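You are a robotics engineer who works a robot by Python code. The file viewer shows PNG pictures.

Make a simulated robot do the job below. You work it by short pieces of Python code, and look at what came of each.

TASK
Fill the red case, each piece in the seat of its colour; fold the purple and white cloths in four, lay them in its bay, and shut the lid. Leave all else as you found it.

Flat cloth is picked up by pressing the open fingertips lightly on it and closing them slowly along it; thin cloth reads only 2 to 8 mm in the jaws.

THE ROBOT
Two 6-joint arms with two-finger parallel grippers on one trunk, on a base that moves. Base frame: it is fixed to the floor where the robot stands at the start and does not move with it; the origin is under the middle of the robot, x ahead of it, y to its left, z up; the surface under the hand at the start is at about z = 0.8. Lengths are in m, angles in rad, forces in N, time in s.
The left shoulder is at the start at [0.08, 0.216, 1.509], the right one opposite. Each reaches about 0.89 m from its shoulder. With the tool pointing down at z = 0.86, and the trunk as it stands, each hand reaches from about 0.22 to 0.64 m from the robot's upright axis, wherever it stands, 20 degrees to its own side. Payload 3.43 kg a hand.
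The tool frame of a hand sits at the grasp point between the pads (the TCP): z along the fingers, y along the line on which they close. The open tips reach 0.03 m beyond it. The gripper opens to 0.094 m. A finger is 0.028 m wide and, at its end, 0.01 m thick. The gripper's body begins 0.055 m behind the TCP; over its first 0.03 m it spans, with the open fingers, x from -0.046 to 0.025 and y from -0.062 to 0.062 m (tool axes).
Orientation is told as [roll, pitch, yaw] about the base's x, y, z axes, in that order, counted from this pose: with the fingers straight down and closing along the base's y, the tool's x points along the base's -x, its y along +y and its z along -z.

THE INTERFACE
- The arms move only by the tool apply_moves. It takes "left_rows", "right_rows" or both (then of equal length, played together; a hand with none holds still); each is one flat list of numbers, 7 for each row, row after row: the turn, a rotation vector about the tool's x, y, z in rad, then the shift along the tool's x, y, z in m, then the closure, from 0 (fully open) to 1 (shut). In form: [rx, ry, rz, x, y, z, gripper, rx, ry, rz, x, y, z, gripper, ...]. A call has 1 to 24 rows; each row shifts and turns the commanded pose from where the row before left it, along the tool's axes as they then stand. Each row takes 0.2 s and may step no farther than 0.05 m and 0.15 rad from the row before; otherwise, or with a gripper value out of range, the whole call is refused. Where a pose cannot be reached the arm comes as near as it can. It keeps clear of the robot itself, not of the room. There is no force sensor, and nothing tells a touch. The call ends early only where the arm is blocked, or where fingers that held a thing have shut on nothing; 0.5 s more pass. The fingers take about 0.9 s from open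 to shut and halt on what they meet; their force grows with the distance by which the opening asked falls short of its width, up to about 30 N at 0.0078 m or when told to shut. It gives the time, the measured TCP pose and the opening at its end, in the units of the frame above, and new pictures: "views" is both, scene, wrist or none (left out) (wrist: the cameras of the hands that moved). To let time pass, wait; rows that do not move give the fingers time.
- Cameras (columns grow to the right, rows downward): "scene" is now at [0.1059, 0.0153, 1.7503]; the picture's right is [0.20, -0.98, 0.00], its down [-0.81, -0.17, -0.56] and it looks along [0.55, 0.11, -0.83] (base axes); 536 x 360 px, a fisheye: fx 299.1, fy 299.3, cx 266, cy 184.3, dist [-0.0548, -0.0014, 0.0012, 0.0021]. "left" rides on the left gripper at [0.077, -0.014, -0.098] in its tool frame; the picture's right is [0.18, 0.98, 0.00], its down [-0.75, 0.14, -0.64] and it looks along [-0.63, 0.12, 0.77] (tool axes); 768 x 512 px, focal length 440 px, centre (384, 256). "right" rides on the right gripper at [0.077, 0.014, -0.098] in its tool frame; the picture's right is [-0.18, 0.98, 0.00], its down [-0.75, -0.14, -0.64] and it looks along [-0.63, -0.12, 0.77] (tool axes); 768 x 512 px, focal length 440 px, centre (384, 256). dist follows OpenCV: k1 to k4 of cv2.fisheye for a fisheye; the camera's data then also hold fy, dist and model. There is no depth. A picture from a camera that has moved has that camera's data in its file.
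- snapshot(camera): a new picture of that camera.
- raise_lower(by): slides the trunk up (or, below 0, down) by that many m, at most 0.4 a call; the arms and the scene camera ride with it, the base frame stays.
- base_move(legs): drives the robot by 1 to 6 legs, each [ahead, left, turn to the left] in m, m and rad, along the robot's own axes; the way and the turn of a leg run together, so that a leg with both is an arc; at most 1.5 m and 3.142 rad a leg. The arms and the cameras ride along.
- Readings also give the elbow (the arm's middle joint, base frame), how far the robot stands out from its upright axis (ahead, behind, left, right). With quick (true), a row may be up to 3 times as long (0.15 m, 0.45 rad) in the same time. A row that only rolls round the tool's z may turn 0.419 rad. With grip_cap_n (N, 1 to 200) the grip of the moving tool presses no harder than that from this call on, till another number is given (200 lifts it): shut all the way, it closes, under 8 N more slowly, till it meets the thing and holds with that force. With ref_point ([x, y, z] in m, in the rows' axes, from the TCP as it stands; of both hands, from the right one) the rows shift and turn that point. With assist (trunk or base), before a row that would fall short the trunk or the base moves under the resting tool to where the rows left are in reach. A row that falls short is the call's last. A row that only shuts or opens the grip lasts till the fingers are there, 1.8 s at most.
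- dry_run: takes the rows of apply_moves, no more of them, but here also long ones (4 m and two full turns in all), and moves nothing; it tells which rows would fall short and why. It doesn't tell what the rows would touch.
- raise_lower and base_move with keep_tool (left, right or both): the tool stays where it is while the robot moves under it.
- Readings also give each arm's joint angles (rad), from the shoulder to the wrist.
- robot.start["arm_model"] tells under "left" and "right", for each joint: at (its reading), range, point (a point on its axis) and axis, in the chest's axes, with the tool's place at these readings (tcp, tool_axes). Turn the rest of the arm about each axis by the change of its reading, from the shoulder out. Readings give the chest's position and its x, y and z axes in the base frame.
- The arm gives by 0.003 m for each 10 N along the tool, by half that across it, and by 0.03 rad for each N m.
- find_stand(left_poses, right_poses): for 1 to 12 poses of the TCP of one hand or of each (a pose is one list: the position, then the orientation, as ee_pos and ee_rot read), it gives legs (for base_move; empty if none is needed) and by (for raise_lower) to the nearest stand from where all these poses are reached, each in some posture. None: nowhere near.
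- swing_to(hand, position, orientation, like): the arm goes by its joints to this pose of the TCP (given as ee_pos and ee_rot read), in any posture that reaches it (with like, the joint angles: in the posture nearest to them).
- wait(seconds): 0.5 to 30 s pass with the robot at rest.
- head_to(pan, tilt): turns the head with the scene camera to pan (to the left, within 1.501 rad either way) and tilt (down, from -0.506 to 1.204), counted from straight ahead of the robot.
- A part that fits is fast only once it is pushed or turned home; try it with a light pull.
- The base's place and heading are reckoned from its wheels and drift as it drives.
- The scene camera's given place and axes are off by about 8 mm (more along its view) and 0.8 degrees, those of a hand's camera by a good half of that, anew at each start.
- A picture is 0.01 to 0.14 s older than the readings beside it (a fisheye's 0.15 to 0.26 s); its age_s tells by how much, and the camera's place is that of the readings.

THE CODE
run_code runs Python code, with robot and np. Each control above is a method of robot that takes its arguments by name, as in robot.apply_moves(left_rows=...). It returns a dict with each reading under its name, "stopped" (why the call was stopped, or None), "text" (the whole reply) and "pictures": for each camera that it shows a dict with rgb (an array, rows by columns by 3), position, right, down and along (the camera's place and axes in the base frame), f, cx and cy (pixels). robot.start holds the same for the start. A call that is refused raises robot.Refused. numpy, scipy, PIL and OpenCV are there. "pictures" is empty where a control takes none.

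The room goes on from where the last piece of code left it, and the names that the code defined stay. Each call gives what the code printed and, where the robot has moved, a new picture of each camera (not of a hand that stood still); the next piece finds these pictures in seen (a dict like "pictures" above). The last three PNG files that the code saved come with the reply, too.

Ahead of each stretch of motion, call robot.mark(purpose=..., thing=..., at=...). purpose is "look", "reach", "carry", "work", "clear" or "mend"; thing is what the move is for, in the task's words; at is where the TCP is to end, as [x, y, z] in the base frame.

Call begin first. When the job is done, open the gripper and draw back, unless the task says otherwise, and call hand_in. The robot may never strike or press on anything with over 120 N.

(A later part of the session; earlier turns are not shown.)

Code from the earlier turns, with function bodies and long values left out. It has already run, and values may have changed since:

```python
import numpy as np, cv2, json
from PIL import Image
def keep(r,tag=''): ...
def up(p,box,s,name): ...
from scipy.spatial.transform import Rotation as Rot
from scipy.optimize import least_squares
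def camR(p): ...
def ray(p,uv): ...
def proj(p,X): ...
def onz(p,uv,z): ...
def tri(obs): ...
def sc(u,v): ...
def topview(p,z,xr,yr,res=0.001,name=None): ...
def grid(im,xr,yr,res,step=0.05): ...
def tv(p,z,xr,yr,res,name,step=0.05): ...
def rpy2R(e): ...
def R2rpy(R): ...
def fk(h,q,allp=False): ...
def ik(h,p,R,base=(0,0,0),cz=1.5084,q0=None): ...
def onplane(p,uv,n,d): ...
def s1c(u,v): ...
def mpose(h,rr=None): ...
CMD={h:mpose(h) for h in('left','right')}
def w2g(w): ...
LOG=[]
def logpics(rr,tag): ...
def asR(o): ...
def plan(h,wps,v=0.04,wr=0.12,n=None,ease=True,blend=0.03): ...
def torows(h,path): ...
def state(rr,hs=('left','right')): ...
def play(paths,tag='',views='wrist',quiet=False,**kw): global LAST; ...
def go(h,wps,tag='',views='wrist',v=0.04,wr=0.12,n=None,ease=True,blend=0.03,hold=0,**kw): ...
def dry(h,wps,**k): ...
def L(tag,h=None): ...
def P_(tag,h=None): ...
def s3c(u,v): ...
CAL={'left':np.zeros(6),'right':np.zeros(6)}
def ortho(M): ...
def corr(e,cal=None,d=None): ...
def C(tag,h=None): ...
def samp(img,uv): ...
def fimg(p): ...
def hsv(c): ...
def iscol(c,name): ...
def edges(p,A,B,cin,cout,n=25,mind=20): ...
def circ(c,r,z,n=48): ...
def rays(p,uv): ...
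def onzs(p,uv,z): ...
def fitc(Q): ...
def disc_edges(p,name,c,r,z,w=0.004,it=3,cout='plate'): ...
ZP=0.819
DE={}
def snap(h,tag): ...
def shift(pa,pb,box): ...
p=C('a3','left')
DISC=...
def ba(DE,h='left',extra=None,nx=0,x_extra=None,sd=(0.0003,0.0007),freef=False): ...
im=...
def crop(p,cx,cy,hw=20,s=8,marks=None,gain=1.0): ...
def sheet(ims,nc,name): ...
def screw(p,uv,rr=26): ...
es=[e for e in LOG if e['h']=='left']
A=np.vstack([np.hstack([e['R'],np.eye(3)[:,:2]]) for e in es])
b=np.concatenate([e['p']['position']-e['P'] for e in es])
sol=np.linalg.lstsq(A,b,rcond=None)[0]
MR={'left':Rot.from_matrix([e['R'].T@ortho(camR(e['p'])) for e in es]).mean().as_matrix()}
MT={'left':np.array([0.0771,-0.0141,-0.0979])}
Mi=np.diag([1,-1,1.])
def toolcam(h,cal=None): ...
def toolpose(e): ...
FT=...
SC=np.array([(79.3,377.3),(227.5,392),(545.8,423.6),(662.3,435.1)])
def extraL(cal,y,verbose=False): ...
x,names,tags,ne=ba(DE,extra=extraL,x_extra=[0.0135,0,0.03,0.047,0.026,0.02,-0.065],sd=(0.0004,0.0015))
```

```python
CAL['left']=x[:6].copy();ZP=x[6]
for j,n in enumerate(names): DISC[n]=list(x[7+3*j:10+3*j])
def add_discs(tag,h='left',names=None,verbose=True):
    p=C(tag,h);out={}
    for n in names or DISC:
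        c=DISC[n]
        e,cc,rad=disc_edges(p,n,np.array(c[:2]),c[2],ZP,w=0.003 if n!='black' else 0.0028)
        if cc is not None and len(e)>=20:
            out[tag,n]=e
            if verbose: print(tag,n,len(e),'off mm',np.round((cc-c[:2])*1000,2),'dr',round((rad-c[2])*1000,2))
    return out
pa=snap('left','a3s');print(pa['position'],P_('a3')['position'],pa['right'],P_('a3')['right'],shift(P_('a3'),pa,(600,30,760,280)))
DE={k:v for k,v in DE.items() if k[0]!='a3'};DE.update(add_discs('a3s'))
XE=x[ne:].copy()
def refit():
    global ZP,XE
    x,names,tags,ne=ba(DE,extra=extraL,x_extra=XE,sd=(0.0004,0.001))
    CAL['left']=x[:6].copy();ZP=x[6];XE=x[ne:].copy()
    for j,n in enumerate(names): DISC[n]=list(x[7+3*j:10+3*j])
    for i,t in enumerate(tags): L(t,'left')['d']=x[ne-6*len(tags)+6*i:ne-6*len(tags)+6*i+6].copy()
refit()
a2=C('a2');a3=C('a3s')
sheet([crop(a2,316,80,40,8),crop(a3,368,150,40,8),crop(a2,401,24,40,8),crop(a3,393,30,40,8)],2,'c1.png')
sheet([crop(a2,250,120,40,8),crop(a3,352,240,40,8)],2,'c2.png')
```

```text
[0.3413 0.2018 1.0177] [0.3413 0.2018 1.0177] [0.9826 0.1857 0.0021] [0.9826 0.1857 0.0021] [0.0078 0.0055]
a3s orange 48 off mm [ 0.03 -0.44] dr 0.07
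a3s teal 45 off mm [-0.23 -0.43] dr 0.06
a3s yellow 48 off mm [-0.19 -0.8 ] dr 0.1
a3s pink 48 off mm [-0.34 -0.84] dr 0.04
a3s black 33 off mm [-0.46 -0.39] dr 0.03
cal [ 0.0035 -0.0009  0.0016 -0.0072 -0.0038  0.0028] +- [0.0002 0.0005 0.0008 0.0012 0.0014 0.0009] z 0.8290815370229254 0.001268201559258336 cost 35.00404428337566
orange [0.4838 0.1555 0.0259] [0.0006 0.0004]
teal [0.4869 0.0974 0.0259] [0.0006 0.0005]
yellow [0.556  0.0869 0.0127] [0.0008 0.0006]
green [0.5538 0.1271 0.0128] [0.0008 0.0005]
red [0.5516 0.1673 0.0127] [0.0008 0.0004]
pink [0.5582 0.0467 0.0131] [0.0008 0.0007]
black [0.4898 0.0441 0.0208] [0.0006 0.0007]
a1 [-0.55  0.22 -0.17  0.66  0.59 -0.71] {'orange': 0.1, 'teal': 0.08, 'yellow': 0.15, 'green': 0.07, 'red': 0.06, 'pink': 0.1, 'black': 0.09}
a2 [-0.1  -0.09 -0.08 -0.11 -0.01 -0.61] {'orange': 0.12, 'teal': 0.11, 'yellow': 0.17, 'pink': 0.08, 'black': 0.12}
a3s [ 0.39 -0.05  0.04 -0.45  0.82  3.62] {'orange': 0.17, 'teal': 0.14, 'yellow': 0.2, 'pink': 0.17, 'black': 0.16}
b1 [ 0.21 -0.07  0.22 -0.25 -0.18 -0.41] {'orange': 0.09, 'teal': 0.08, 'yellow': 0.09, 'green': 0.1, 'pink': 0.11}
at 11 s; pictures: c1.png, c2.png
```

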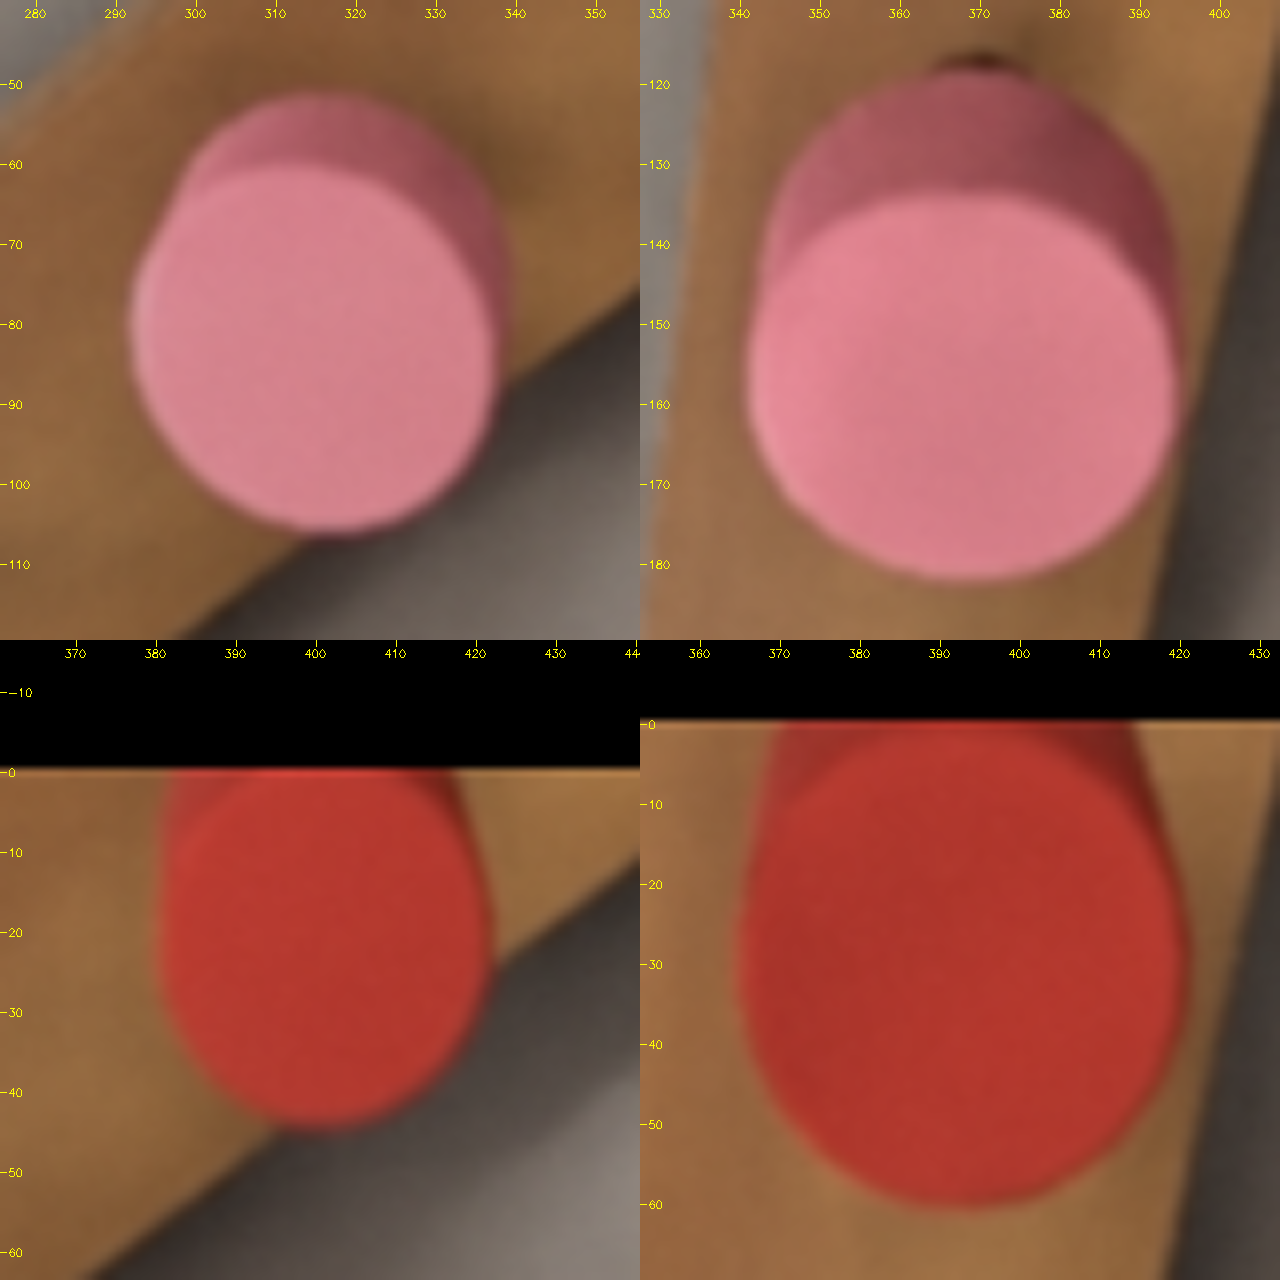

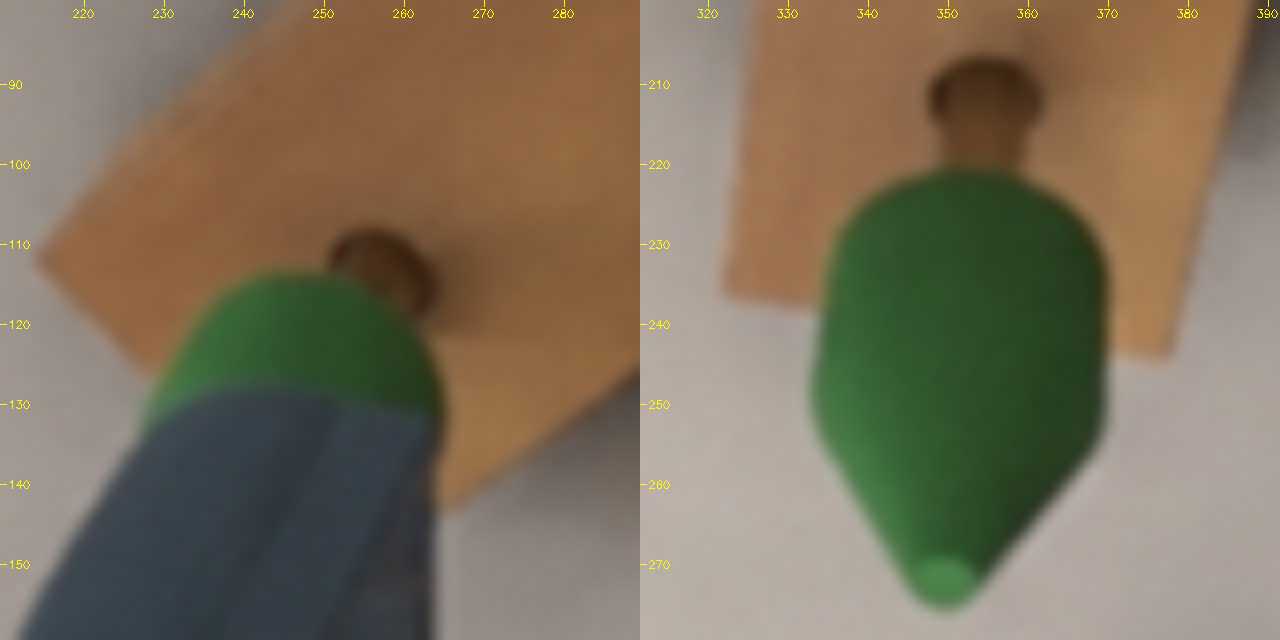

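```python
pk=tri([(a2,(314.8,83.0)),(a3,(367.8,157.7))]);rd=tri([(a2,(401.2,21.4)),(a3,(393,30.5))]);print('pink top',pk,'red top',rd)
gh=tri([(a2,(257.3,114)),(a3,(354.7,212))]);print('green hole',gh)
print('holder',tri([(a2,(213.7,112)),(a3,(321.8,236.7))]),tri([(a2,(265.5,143.7)),(a3,(378,244.3))]))
def ringfit(p,pts,z): 
    Q=onzs(p,np.array(pts,float),z);return fitc(Q)
print(ringfit(a3,[(341,156),(394.7,159),(368,133.3),(368,182)],pk[0][2]),ringfit(a2,[(291.8,80),(337.7,85),(312,59.7),(317,106.4)],pk[0][2]))
print(ringfit(a3,[(364.6,31),(421.2,30),(393,0.5),(393,60.6)],rd[0][2]))
def zon(p,uv,xy):
    o,d=ray(p,uv);t=((np.array(xy)-o[:2])@d[:2])/(d[:2]@d[:2]);X=o+t*d;return X[2],np.linalg.norm(X[:2]-xy)
c=pk[0][:2];dirc=(a3['position'][:2]-c);dirc/=np.linalg.norm(dirc)
print('pink head bottom',zon(a3,(369.5,118),c+dirc*0.0102))
g=gh[0][:2];print('green tip',zon(a3,(349.6,271.7),g),'green shoulder',zon(a3,(351.4,251),g),'bottom',zon(a3,(352.3,235),g))
print('green r',np.linalg.norm(onz(a3,(332.8,249),0.85)-onz(a3,(370,252),0.85))/2,'shaft',np.linalg.norm(onz(a3,(349,218),0.83)-onz(a3,(359.6,219),0.83)),'hole',np.linalg.norm(onz(a3,(347.4,211.5),0.825)-onz(a3,(362,212.5),0.825)))
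print('table edge',onz(a3,(272,100),0.8),onz(a2,(100,150),0.8))
im=topview(C('a1'),ZP,(0.44,0.66),(0.0,0.2),0.0002);Image.fromarray(grid(im,(0.44,0.66),(0,0.2),0.0002,0.02)).save('t0.png')
```

```text
pink top (array([0.3542, 0.1174, 0.8528]), array([0.0001, 0.0001])) red top (array([0.3544, 0.1679, 0.8621]), array([0.0001, 0.0001]))
green hole (array([0.3543, 0.0672, 0.8196]), array([0.0001, 0.0001]))
holder (array([0.3385, 0.0475, 0.8201]), array([0.0001, 0.0001])) (array([0.3651, 0.0724, 0.8499]), array([0.0017, 0.0017]))
(array([0.3543, 0.117 ]), np.float64(0.010967579061780452)) (array([0.3544, 0.1172]), np.float64(0.011194328524479696))
(array([0.3544, 0.1675]), np.float64(0.008916117532291249))
pink head bottom (np.float64(0.8371441347795415), np.float64(0.0002343837115958667))
green tip (np.float64(0.8675536217388636), np.float64(0.00017490240287817199)) green shoulder (np.float64(0.8527394248433554), np.float64(0.00015551754209160168)) bottom (np.float64(0.8401237950701723), np.float64(0.000106293763099717))
green r 0.009086352290666596 shaft 0.005476786650883072 hole 0.007643962084811154
table edge [0.3056 0.1122 0.8   ] [ 0.3136 -0.0463  0.8   ]
at 11 s; pictures: t0.png
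```

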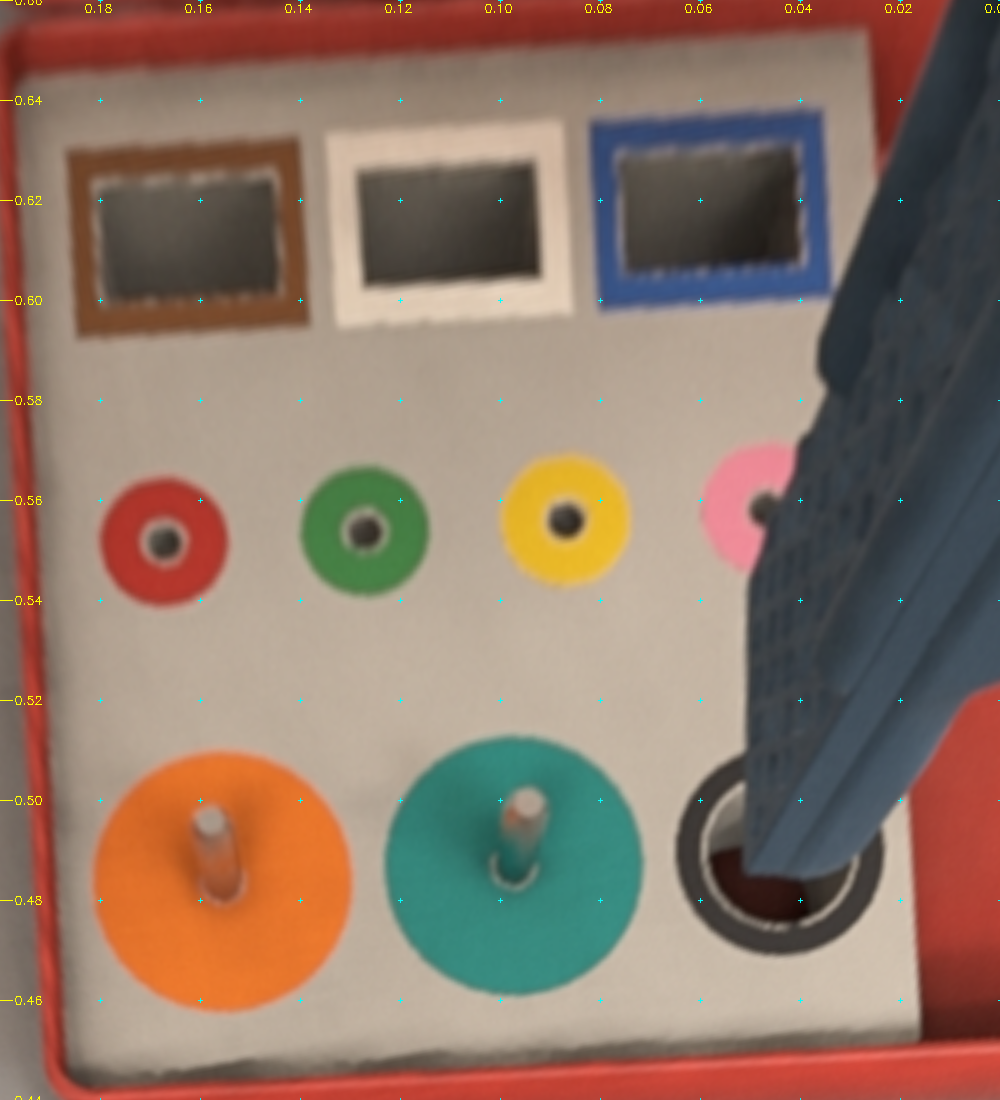

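```python
def tp(tag,h=None):
    return toolpose(L(tag,h))
def grip(h,g,tag='',views='wrist',**kw):
    P,R=CMD[h];return play({h:[(P,R,g)]},tag,views,**kw)
YM=[0,0,-np.pi/2]
rr=go('left',[([0.3543,0.1173,0.893],YM,w2g(0.04)),([0.3543,0.1173,0.867],YM,w2g(0.04))],'p1',v=0.025,blend=0.01)
print(tp('p1'))
p=C('p1');sheet([crop(p,375,190,70,8,marks=proj(p,np.r_[circ([0.3543,0.1173],0.011,0.8528),circ([0.3543,0.1173],0.011,0.8371)]))],1,'c1.png')
```

```text
left pos [0.355  0.1172 0.8672] rot [0.002, 0.004, -1.569] w 0.04 | meas-cmd mm [ 0.7 -0.1  0.2] rot [ 0.004 -0.002  0.002] q [-0.162, -0.302, 0.0, 1.738, -0.005, -1.436, -1.403]
t 12.0 chest [0.0402, -0.06, 1.5084] stopped None
(array([0.3544, 0.1181, 0.8671]), array([[-0.0024,  1.    ,  0.0018],
       [ 1.    ,  0.0024,  0.0051],
       [ 0.0051,  0.0018, -1.    ]]))
at 12 s; pictures: scene, left, c1.png
```

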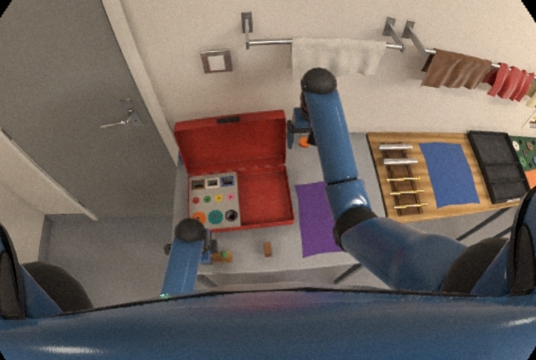

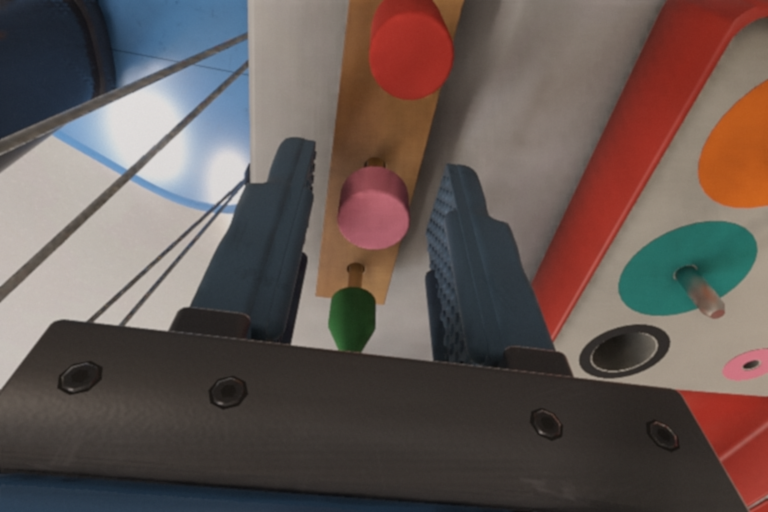

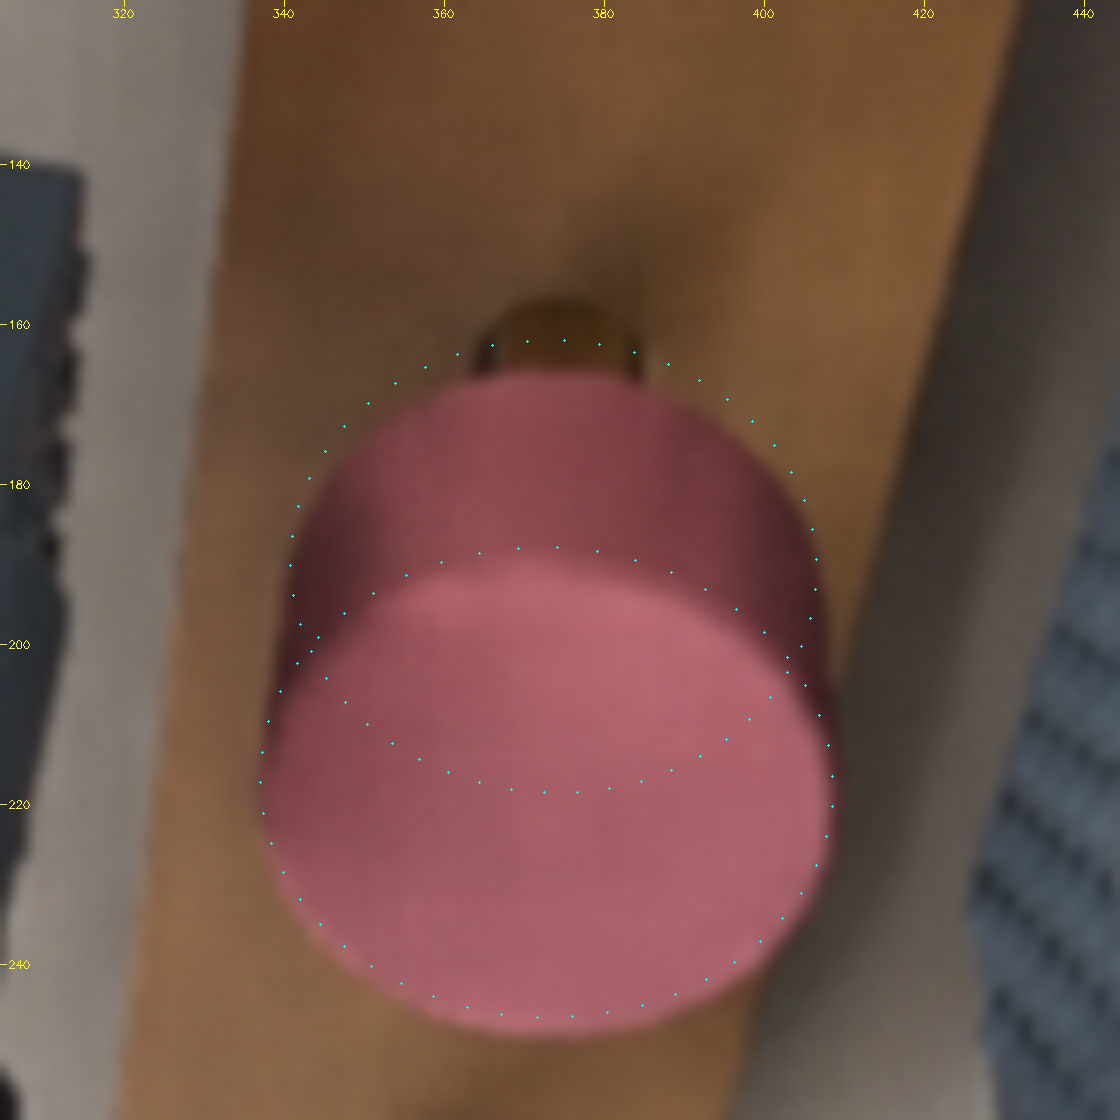

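```python
rr=grip('left',1.0,'p2')
robot.mark(purpose='carry',thing='pink pin',at=[0.558,0.047,0.87])
if 0.015<rr['left_width']<0.026:
    rr=go('left',[([0.3543,0.1173,0.925],None),([0.40,0.10,0.945],None),([0.53,0.055,0.945],None),([0.558,0.047,0.925],None)],'p3',v=0.035,blend=0.02)
    sheet([crop(P_(t),375,185,70,4) for t in('p1','p2','p3')],3,'c1.png')
```

```text
left pos [0.3551 0.1172 0.8669] rot [0.002, 0.004, -1.569] w 0.0205 | meas-cmd mm [ 0.8 -0.1 -0.1] rot [ 0.004 -0.002  0.002] q [-0.162, -0.302, 0.0, 1.738, -0.005, -1.435, -1.403]
t 12.7 chest [0.0402, -0.06, 1.5084] stopped None
left pos [0.5584 0.0471 0.9254] rot [0.002, 0.004, -1.569] w 0.0205 | meas-cmd mm [0.4 0.1 0.4] rot [ 0.004 -0.002  0.002] q [-0.243, 0.272, 0.0, 1.292, -0.003, -1.566, -1.325]
t 15.2 chest [0.0404, -0.06, 1.5084] stopped None
at 15 s; pictures: scene, left, c1.png
```

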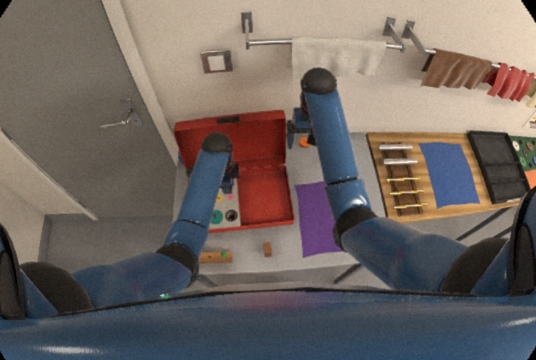

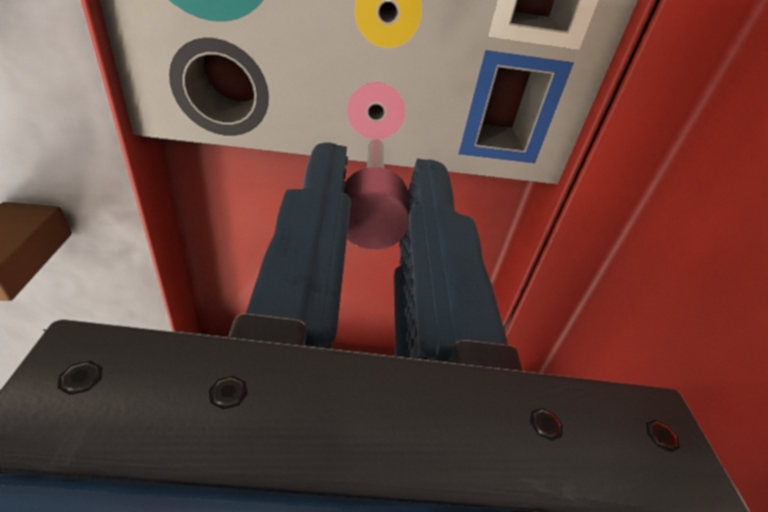

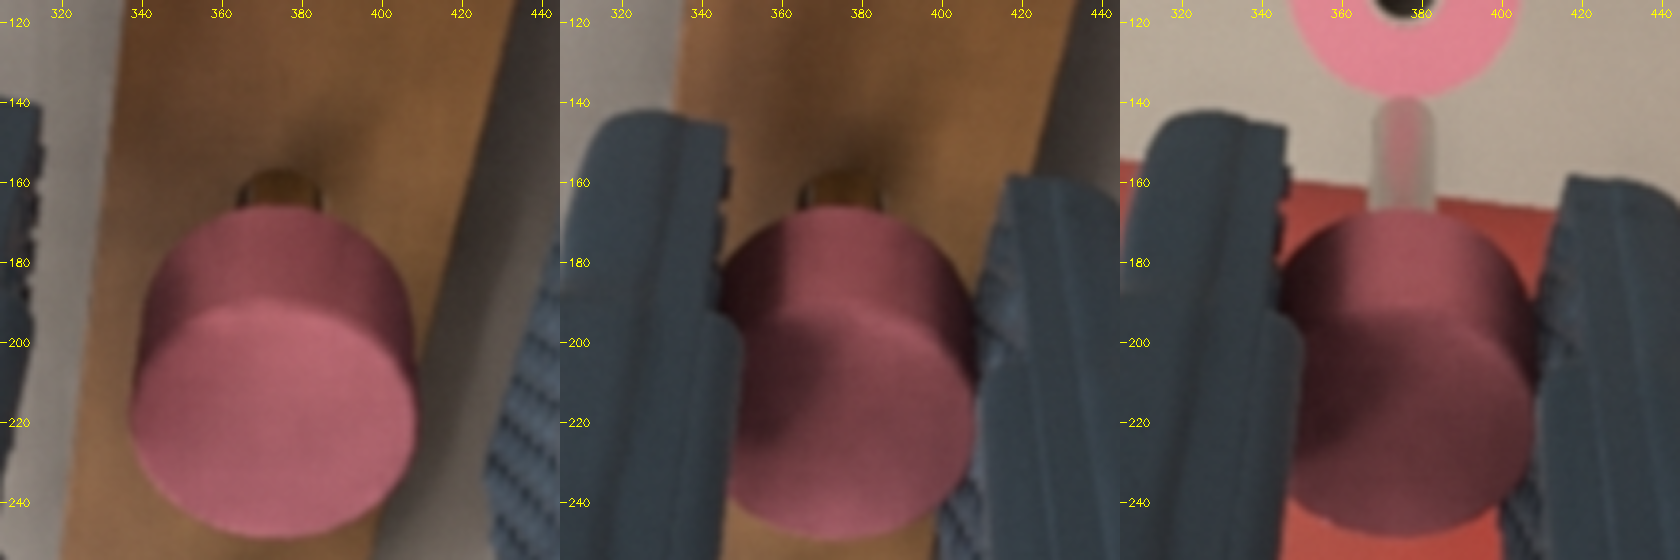

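```python
DE.update(add_discs('p1'));DE.update(add_discs('p3'))
refit()
for t in('p1','p2','p3'):
    im=fimg(P_(t));col=im[:,371:378].mean(1);g=np.linalg.norm(np.gradient(col,axis=0),axis=1)
    pk_=[i for i in range(130,260) if g[i]>g[i-1] and g[i]>=g[i+1] and g[i]>2]
    print(t,[(round(i+0.5*(g[i-1]-g[i+1])/(g[i-1]-2*g[i]+g[i+1]),1),round(g[i],1)) for i in pk_])
sheet([crop(P_('p3'),376,130,40,12,gain=1.2),crop(P_('p3'),376,205,48,10,gain=1.8)],2,'c1.png')
print('pink top 3 views',tri([(C('a2'),(314.8,83.0)),(C('a3s'),(367.8,157.7)),(C('p1'),(373.0,219.0))]))
```

```text
p1 orange 20 off mm [0.89 0.58] dr 0.32
p1 teal 44 off mm [1.03 0.11] dr 0.29
p1 pink 30 off mm [ 1.8  -0.01] dr 0.31
p1 black 48 off mm [ 1.2  -0.23] dr 0.25
p3 yellow 28 off mm [-0.96  1.26] dr 0.23
p3 pink 47 off mm [-1.03  1.26] dr 0.03
p3 black 48 off mm [-0.99  1.16] dr 0.18
cal [ 0.0035 -0.0009  0.0019 -0.0065 -0.0033  0.0026] +- [0.0002 0.0005 0.0008 0.001  0.0011 0.0008] z 0.829992397704175 0.0009370937758338882 cost 62.75004118492431
orange [0.4832 0.156  0.0258] [0.0003 0.0003]
teal [0.4863 0.0981 0.0258] [0.0003 0.0003]
yellow [0.5551 0.0877 0.0127] [0.0004 0.0004]
green [0.5529 0.1277 0.0128] [0.0004 0.0004]
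red [0.5507 0.1677 0.0127] [0.0004 0.0004]
pink [0.5573 0.0478 0.013 ] [0.0004 0.0004]
black [0.4893 0.0451 0.0208] [0.0003 0.0004]
a1 [-0.66  0.63 -0.17  1.03  0.35 -0.39] {'orange': 0.12, 'teal': 0.11, 'yellow': 0.22, 'green': 0.06, 'red': 0.06, 'pink': 0.15, 'black': 0.13}
a2 [-0.05  0.14  0.03 -0.14 -0.23 -0.09] {'orange': 0.14, 'teal': 0.15, 'yellow': 0.22, 'pink': 0.09, 'black': 0.22}
a3s [ 0.41  0.16  0.29 -0.55  0.62  4.34] {'orange': 0.15, 'teal': 0.12, 'yellow': 0.13, 'pink': 0.18, 'black': 0.18}
b1 [ 0.02 -0.2   0.08 -0.11  0.19 -0.47] {'orange': 0.09, 'teal': 0.09, 'yellow': 0.1, 'green': 0.09, 'pink': 0.11}
p1 [ 0.12 -0.24 -0.19  0.33  1.14 -1.24] {'orange': 0.19, 'teal': 0.2, 'pink': 0.29, 'black': 0.15}
p3 [ 0.06 -0.43 -0.03 -0.21 -0.22  0.48] {'yellow': 0.31, 'pink': 0.18, 'black': 0.2}
p1 [(np.float64(156.7), np.float64(14.0)), (np.float64(160.5), np.float64(2.1)), (np.float64(166.0), np.float64(27.8)), (np.float64(189.8), np.float64(11.9)), (np.float64(197.2), np.float64(2.2)), (np.float64(245.1), np.float64(2.3)), (np.float64(248.9), np.float64(28.9))]
p2 [(np.float64(143.6), np.float64(2.6)), (np.float64(149.1), np.float64(2.1)), (np.float64(156.9), np.float64(7.2)), (np.float64(166.1), np.float64(33.0)), (np.float64(188.8), np.float64(2.3)), (np.float64(195.6), np.float64(5.6)), (np.float64(228.9), np.float64(3.1)), (np.float64(239.7), np.float64(4.4)), (np.float64(245.1), np.float64(2.6)), (np.float64(249.7), np.float64(14.9))]
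p3 [(np.float64(138.9), np.float64(16.0)), (np.float64(160.8), np.float64(2.1)), (np.float64(166.8), np.float64(12.1)), (np.float64(191.9), np.float64(12.0)), (np.float64(200.5), np.float64(3.3)), (np.float64(212.8), np.float64(2.2)), (np.float64(236.3), np.float64(2.3)), (np.float64(238.2), np.float64(2.4)), (np.float64(248.9), np.float64(19.1))]
pink top 3 views (array([0.3542, 0.1181, 0.854 ]), array([0.0001, 0.    , 0.0001]))
at 15 s; pictures: c1.png
```

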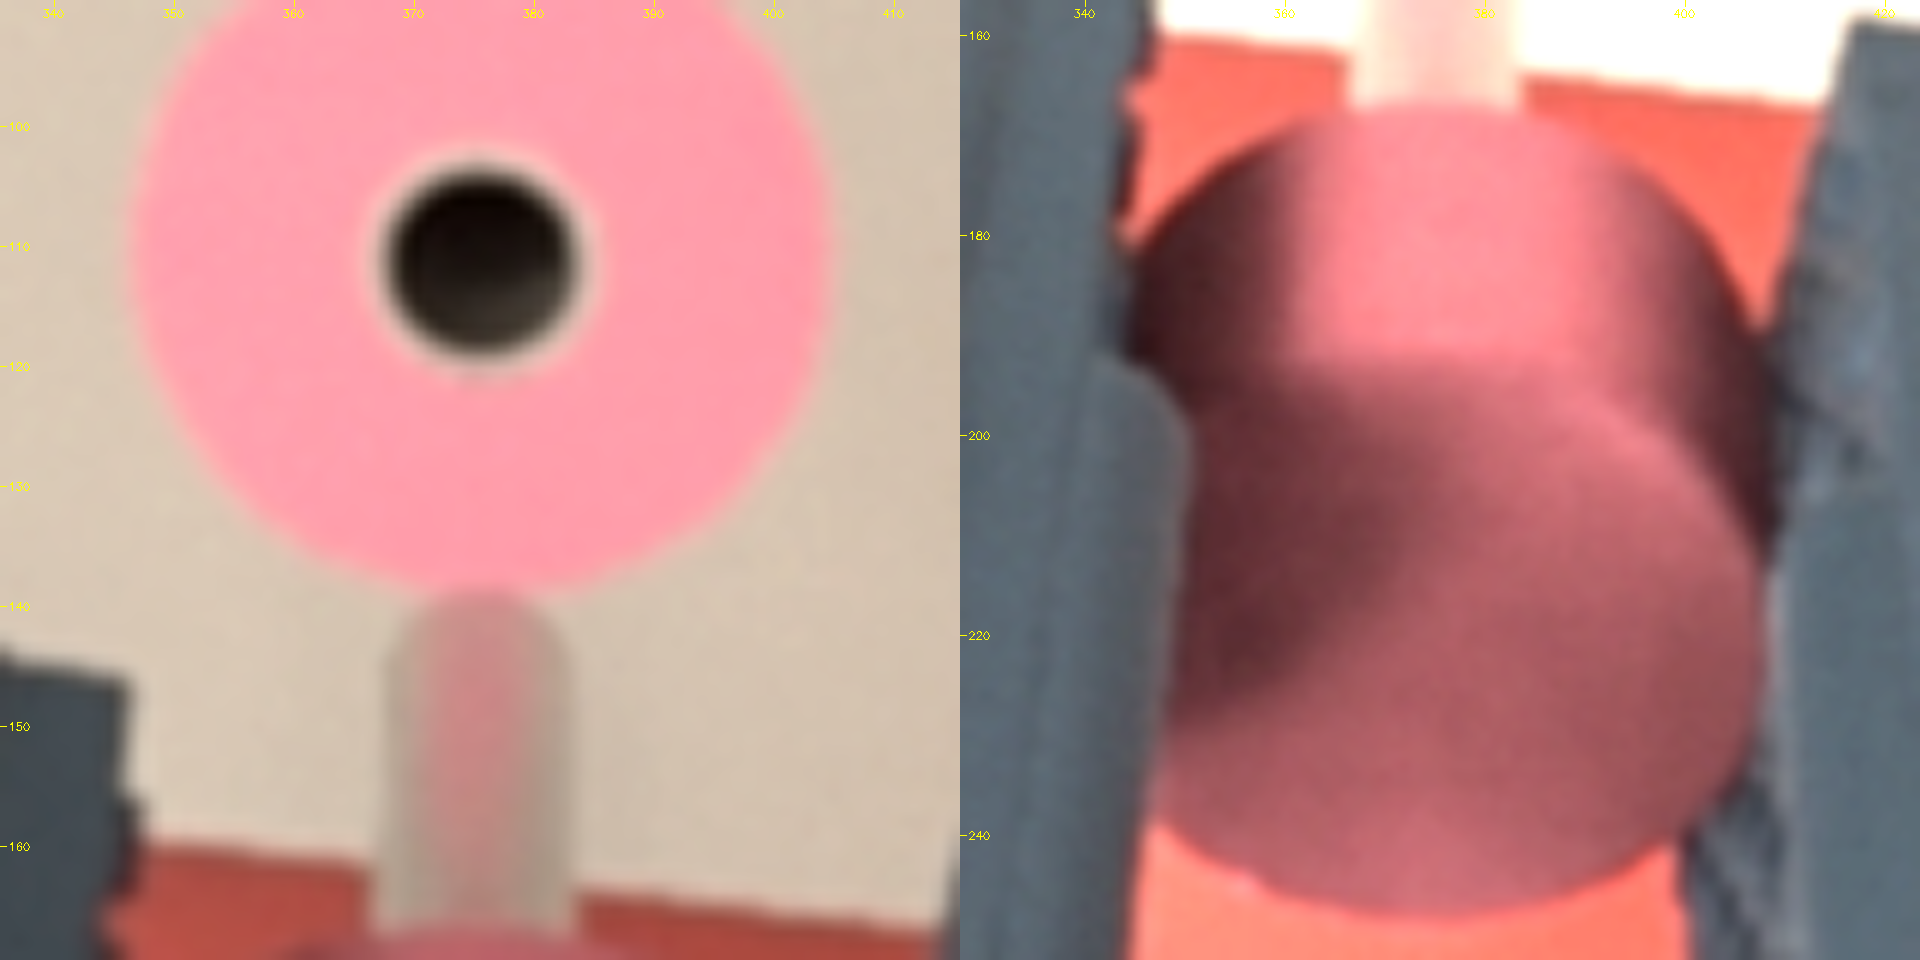

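```python
def tpose(tag,h=None):
    """tool pose in the model world, from the corrected camera"""
    e=L(tag,h);p=corr(e);tc=toolcam(e['h']);R=camR(p)@camR(tc).T;return p['position']-R@tc['position'],R
def totool(tag,X,h=None):
    P,R=tpose(tag,h);return R.T@(np.array(X)-P)
top=totool('p1',[0.3542,0.1181,0.854]);ax=tpose('p1')[1].T@np.array([0,0,-1.]);print('top',top,'axis',ax)
tc=toolcam('left')
def tip_from(uv,top,ax,rs=0.003,h='left'):
    tc=toolcam(h);o,d=ray(tc,uv)
    e=tc['position']-top;e-=ax*(e@ax);e/=np.linalg.norm(e)
    b=top+e*rs;s=np.linalg.lstsq(np.c_[d,-ax],b-o,rcond=None)[0]
    X=o+s[0]*d-e*rs;return X,s[1],X-(top+s[1]*ax)
tip,ln,dev=tip_from((375.7,138.7),top,ax);print('tip',tip,'len',ln,'dev',dev,'tip z in holder',0.854-ln)
def localize(tag,h='left',names=None,verbose=True):
    e=L(tag,h);e.pop('d',None);D=add_discs(tag,h,names,verbose=False)
    def f(d):
        p=corr(e,None,d);res=[d[:3]/0.0005,d[3:]/0.001]
        for (t,n),uv in D.items():
            Q=onzs(p,uv,ZP);dep=(Q-p['position'])@p['along'];rr=(np.linalg.norm(Q[:,:2]-DISC[n][:2],axis=1)-DISC[n][2])/dep*p['f']
            res.append((rr-rr.mean()*(0.8 if len(uv)>36 else 0))/0.6)
        return np.concatenate(res)
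    s=least_squares(f,np.zeros(6),x_scale=0.001,loss='soft_l1',f_scale=2);e['d']=s.x
    if verbose: print('loc',tag,{n:len(v) for (t,n),v in D.items()},np.round(s.x*1000,2))
    return D
def aim(h,tag,pt_tool,target):
    P,R=tpose(tag,h);cur=P+R@pt_tool;d=np.array(target)-cur
    print('point now',cur,'move mm',np.round(d*1000,2));return CMD[h][0]+d
tgt=aim('left','p3',tip,[*DISC['pink'][:2],ZP+0.004])
rr=go('left',[(tgt,None)],'p4',v=0.015)
localize('p4');aim('left','p4',tip,[*DISC['pink'][:2],ZP+0.004])
sheet([crop(P_('p4'),376,145,45,10,marks=proj(C('p4'),circ(DISC['pink'],0.0037,ZP,16)))],1,'c1.png')
```

```text
top [ 0.0001 -0.0003  0.0129] axis [-0.0054 -0.0007  1.    ]
tip [-0.0001 -0.0002  0.0617] len 0.04877714956176711 dev [0.     0.0002 0.    ] tip z in holder 0.8052228504382328
point now [0.5576 0.0478 0.8635] move mm [ -0.31  -0.01 -29.49]
left pos [0.5589 0.0471 0.8952] rot [0.002, 0.004, -1.569] w 0.0205 | meas-cmd mm [ 1.2  0.1 -0.3] rot [ 0.004 -0.002  0.002] q [-0.241, 0.291, 0.0, 1.171, -0.003, -1.461, -1.325]
t 16.3 chest [0.0404, -0.0601, 1.5084] stopped None
loc p4 {'yellow': 34, 'pink': 35, 'black': 48} [-0.42 -0.23 -0.3  -0.23  0.36  0.13]
point now [0.5577 0.048  0.8331] move mm [-0.37 -0.18  0.86]
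at 16 s; pictures: scene, left, c1.png
```

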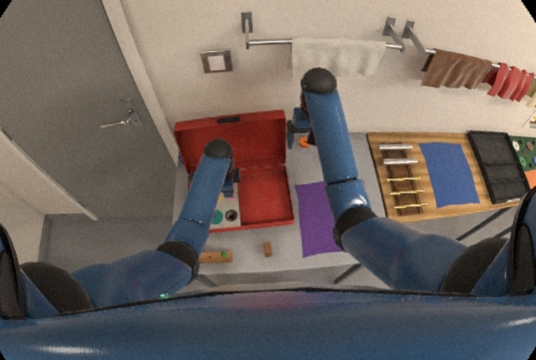

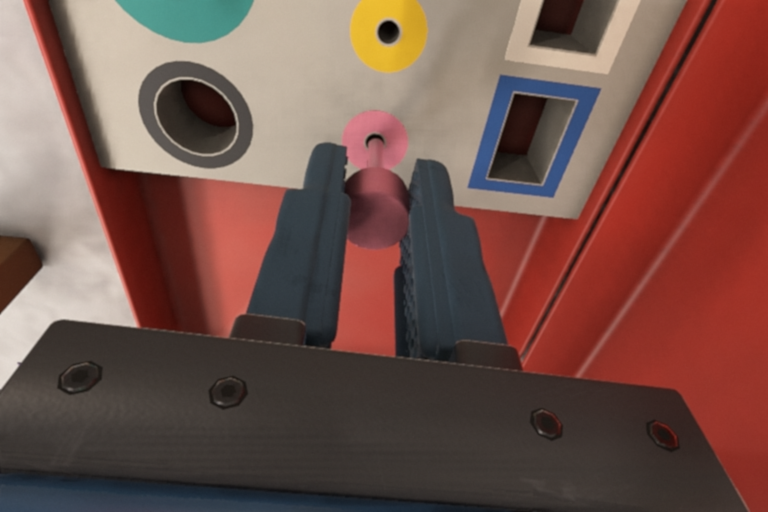

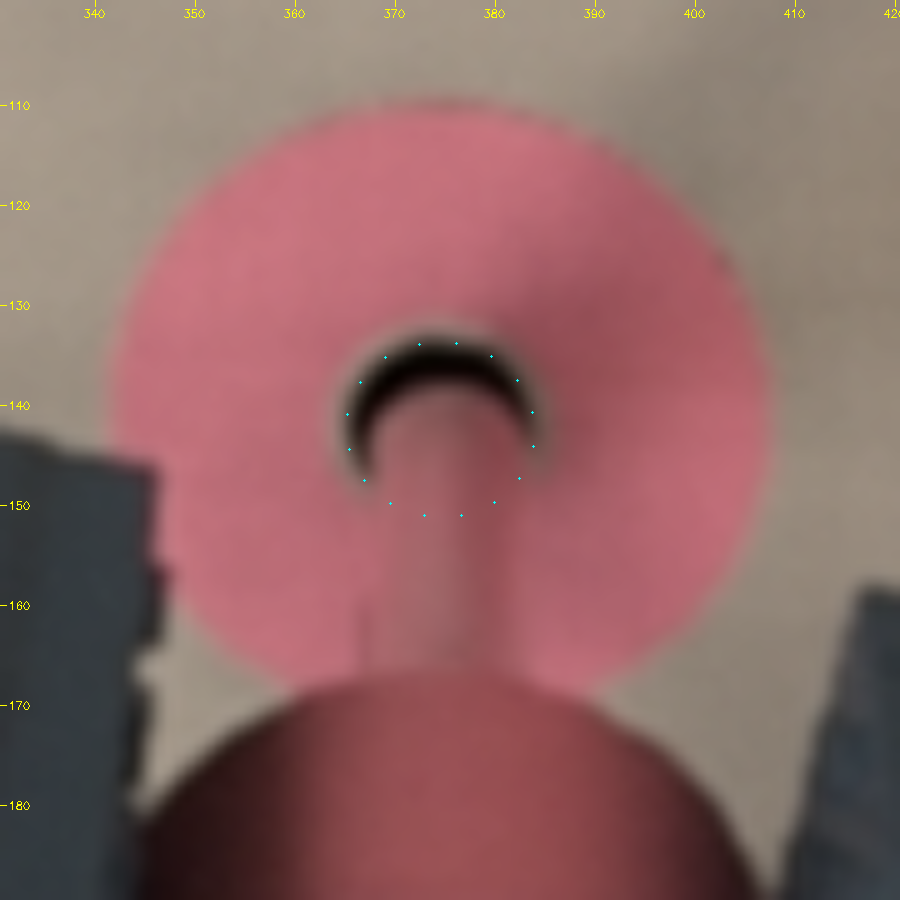

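```python
robot.mark(purpose='work',thing='pink pin',at=[0.5573,0.0478,0.864])
c0=CMD['left'][0].copy()
rr=go('left',[(c0+[-0.0004,-0.0001,-0.008],None),(c0+[-0.0004,-0.0001,-0.0335],None)],'p5',v=0.007,blend=0.002)
localize('p5');print(tpose('p5')[0], tpose('p5')[0]+tpose('p5')[1]@tip)
sheet([crop(P_(t),375,185,70,5,gain=1.3) for t in('p4','p5')],2,'c1.png')
```

```text
left pos [0.5579 0.0464 0.8669] rot [0.002, 0.005, -1.569] w 0.0205 | meas-cmd mm [ 0.6 -0.5  4.9] rot [ 0.005 -0.002  0.002] q [-0.243, 0.323, 0.0, 1.026, -0.005, -1.351, -1.321]
t 18.0 chest [0.0378, -0.0602, 1.5086] stopped None
loc p5 {'yellow': 40, 'black': 48} [-0.06 -0.38  0.16  0.2  -0.09 -0.54]
[0.5571 0.0469 0.8669] [0.5571 0.0472 0.8052]
at 18 s; pictures: scene, left, c1.png
```

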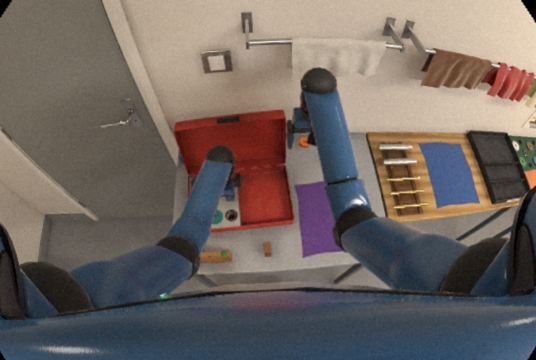

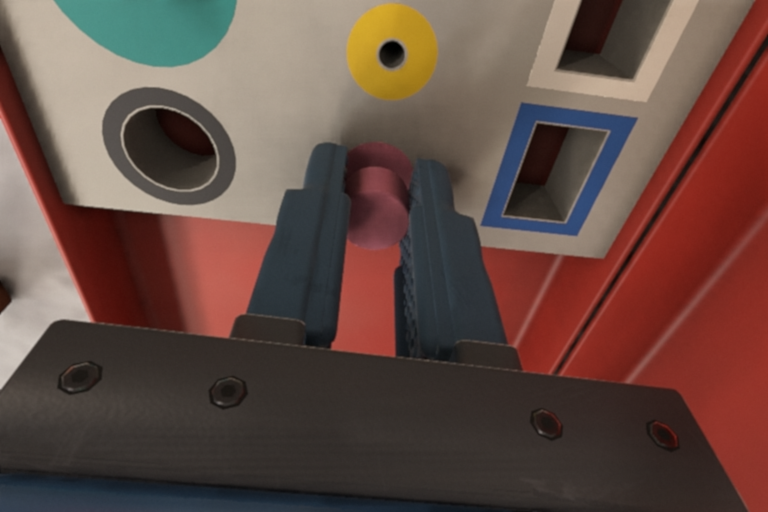

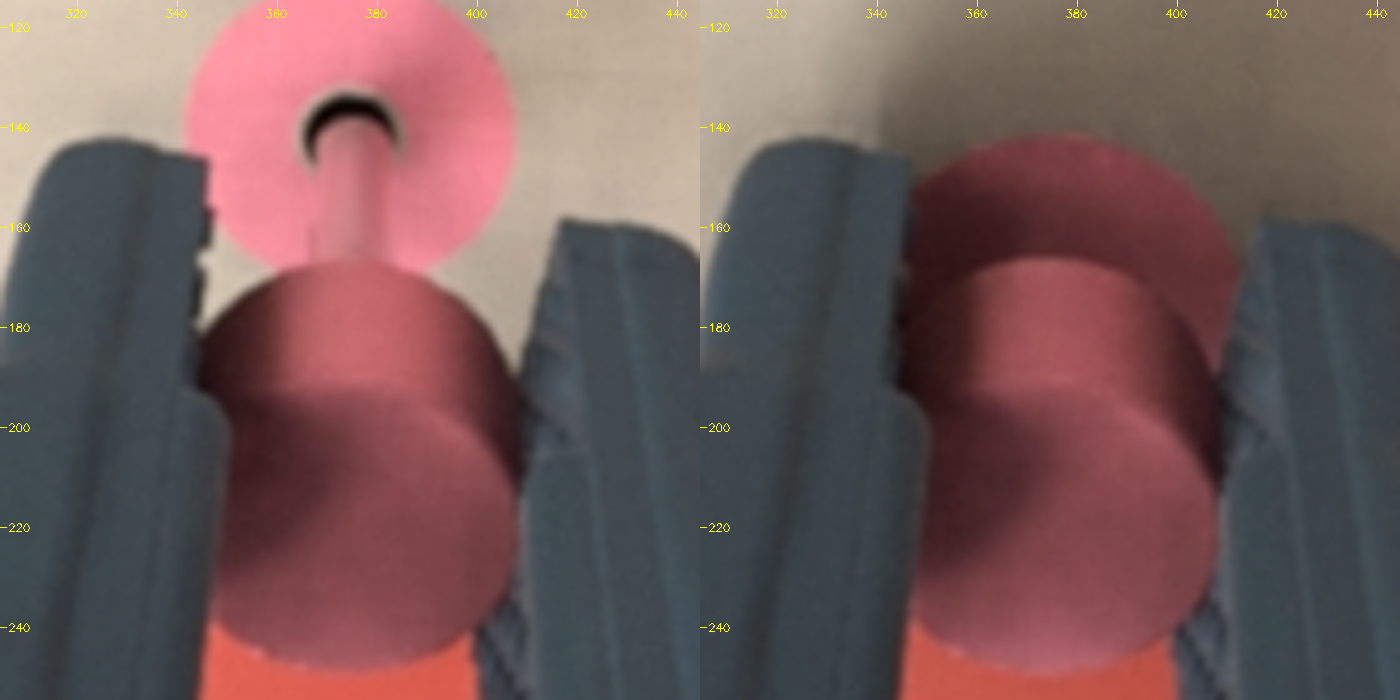

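```python
c1=CMD['left'][0].copy()
rr=go('left',[(c1+[0,0,0.0078],None)],'p6',v=0.004)
p=C('p5')
for uv in[(547,187),(521,185)]: print([np.round(onz(p,uv,z),4) for z in(0.80,0.803,0.806)])
for uv in[(503,216),(566,221),(610,130),(534,122)]: print(onz(p,uv,ZP))
```

```text
left pos [0.5577 0.0465 0.8699] rot [0.002, 0.004, -1.569] w 0.0205 | meas-cmd mm [ 0.4 -0.4  0.1] rot [ 0.004 -0.002  0.002] q [-0.243, 0.312, 0.0, 1.058, -0.003, -1.368, -1.321]
t 19.1 chest [0.0401, -0.0601, 1.5084] stopped None
[array([0.633 , 0.0393, 0.8   ]), array([0.6314, 0.0408, 0.803 ]), array([0.6298, 0.0424, 0.806 ])]
[array([0.6217, 0.0382, 0.8   ]), array([0.6203, 0.0398, 0.803 ]), array([0.6189, 0.0413, 0.806 ])]
[0.6062 0.0402 0.83  ]
[0.63   0.0423 0.83  ]
[0.6281 0.0781 0.83  ]
[0.6031 0.0762 0.83  ]
at 19 s; pictures: scene, left
```

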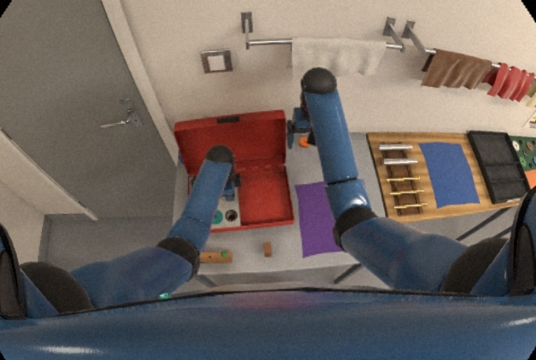

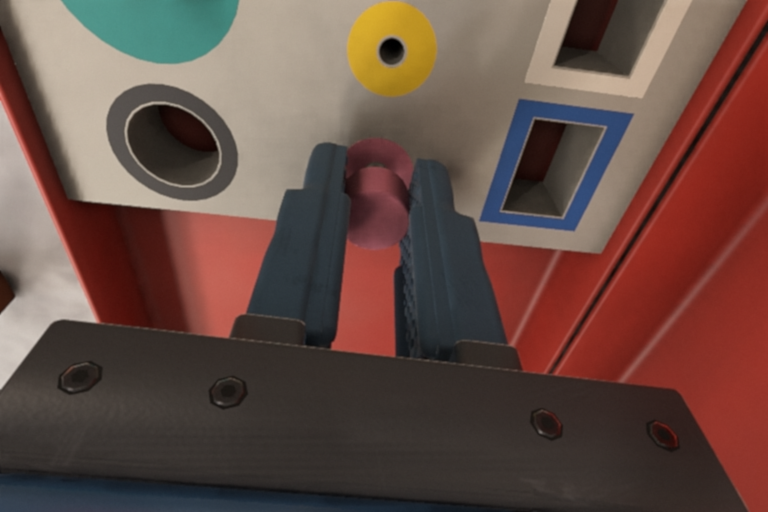

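```python
rr=go('left',[(c1+[0,0,0.0035],None)],views='none',v=0.005)
robot.mark(purpose='clear',thing='pink pin',at=[0.557,0.048,0.92])
rr=grip('left',w2g(0.042),views='none',quiet=True)
robot.mark(purpose='reach',thing='yellow pin',at=[0.3543,0.218,0.87])
c=CMD['left'][0]
rr=go('left',[([c[0],c[1],0.915],None),([0.50,0.10,0.93],None),([0.38,0.205,0.93],None),([0.3543,0.22,0.915],None)],'y1',v=0.04,blend=0.02)
localize('y1')
```

```text
left pos [0.5576 0.0465 0.867 ] rot [0.0, 0.005, -1.569] w 0.0205 | meas-cmd mm [ 0.3 -0.4  1.5] rot [0.005 0.    0.002] q [-0.243, 0.319, 0.0, 1.037, -0.005, -1.356, -1.321]
t 19.6 chest [0.0394, -0.0601, 1.5085] stopped None
left pos [0.3551 0.2197 0.9147] rot [0.0, -0.002, -1.569] w 0.0425 | meas-cmd mm [ 0.8 -0.3 -0.3] rot [-0.002 -0.     0.002] q [0.272, -0.309, 0.0, 1.895, 0.002, -1.587, -1.838]
t 22.9 chest [0.0401, -0.0601, 1.5084] stopped None
loc y1 {'orange': 42, 'teal': 20, 'yellow': 45, 'green': 48, 'red': 48} [ 0.26 -0.37  0.42  0.21 -0.18 -0.39]
at 23 s; pictures: scene, left
```

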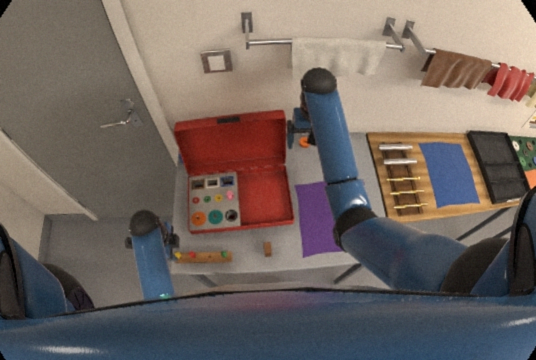

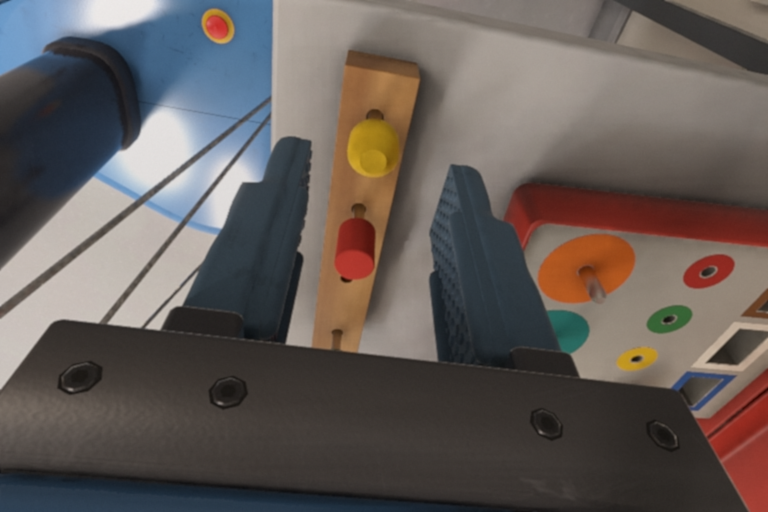

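```python
DE.update(add_discs('y1',verbose=False));refit()
y1=C('y1');a2=C('a2');a3=C('a3s');p1=C('p1')
sheet([crop(y1,374,143,40,8),crop(y1,356,243,44,8)[:640,:640],crop(p1,354,305,48,7)[:640,:640],crop(p1,411,50,53,6+1)[:640,:640]],2,'c1.png')
print('red top',tri([(a2,(401.2,21.4)),(a3,(393,30.5))]))
print('green hole',tri([(a2,(257.3,114)),(a3,(354.7,212))]))
```

```text
cal [ 0.0035 -0.0008  0.0019 -0.0064 -0.0032  0.0026] +- [0.0002 0.0005 0.0007 0.0008 0.001  0.0008] z 0.8297439742463243 0.0009028383843514324 cost 71.23288087906987
orange [0.4832 0.156  0.0258] [0.0003 0.0003]
teal [0.4864 0.0981 0.0258] [0.0003 0.0003]
yellow [0.5552 0.0877 0.0127] [0.0004 0.0004]
green [0.553  0.1278 0.0128] [0.0003 0.0003]
red [0.5508 0.1678 0.0128] [0.0004 0.0003]
pink [0.5574 0.0477 0.0131] [0.0004 0.0004]
black [0.4893 0.0451 0.0208] [0.0003 0.0004]
a1 [-0.75  0.62 -0.17  1.13  0.32 -0.31] {'orange': 0.13, 'teal': 0.11, 'yellow': 0.22, 'green': 0.11, 'red': 0.14, 'pink': 0.15, 'black': 0.13}
a2 [-0.14  0.18 -0.01 -0.11 -0.16 -0.05] {'orange': 0.14, 'teal': 0.15, 'yellow': 0.22, 'pink': 0.09, 'black': 0.22}
a3s [ 0.33  0.22  0.22 -0.47  0.73  4.42] {'orange': 0.15, 'teal': 0.12, 'yellow': 0.13, 'pink': 0.18, 'black': 0.18}
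b1 [-0.01 -0.1   0.09 -0.08  0.23 -0.4 ] {'orange': 0.1, 'teal': 0.09, 'yellow': 0.09, 'green': 0.1, 'pink': 0.11}
p1 [ 0.03 -0.18 -0.31  0.34  1.21 -1.19] {'orange': 0.18, 'teal': 0.2, 'pink': 0.29, 'black': 0.15}
p3 [ 0.13 -0.41 -0.1  -0.2  -0.26  0.55] {'yellow': 0.32, 'pink': 0.17, 'black': 0.2}
y1 [ 0.24 -0.25  0.26 -0.17 -0.1  -0.31] {'orange': 0.19, 'teal': 0.2, 'yellow': 0.09, 'green': 0.15, 'red': 0.12}
red top (array([0.3543, 0.1682, 0.8629]), array([0.0001, 0.0001]))
green hole (array([0.3543, 0.0678, 0.8202]), array([0.0001, 0.0001]))
at 23 s; pictures: c1.png
```

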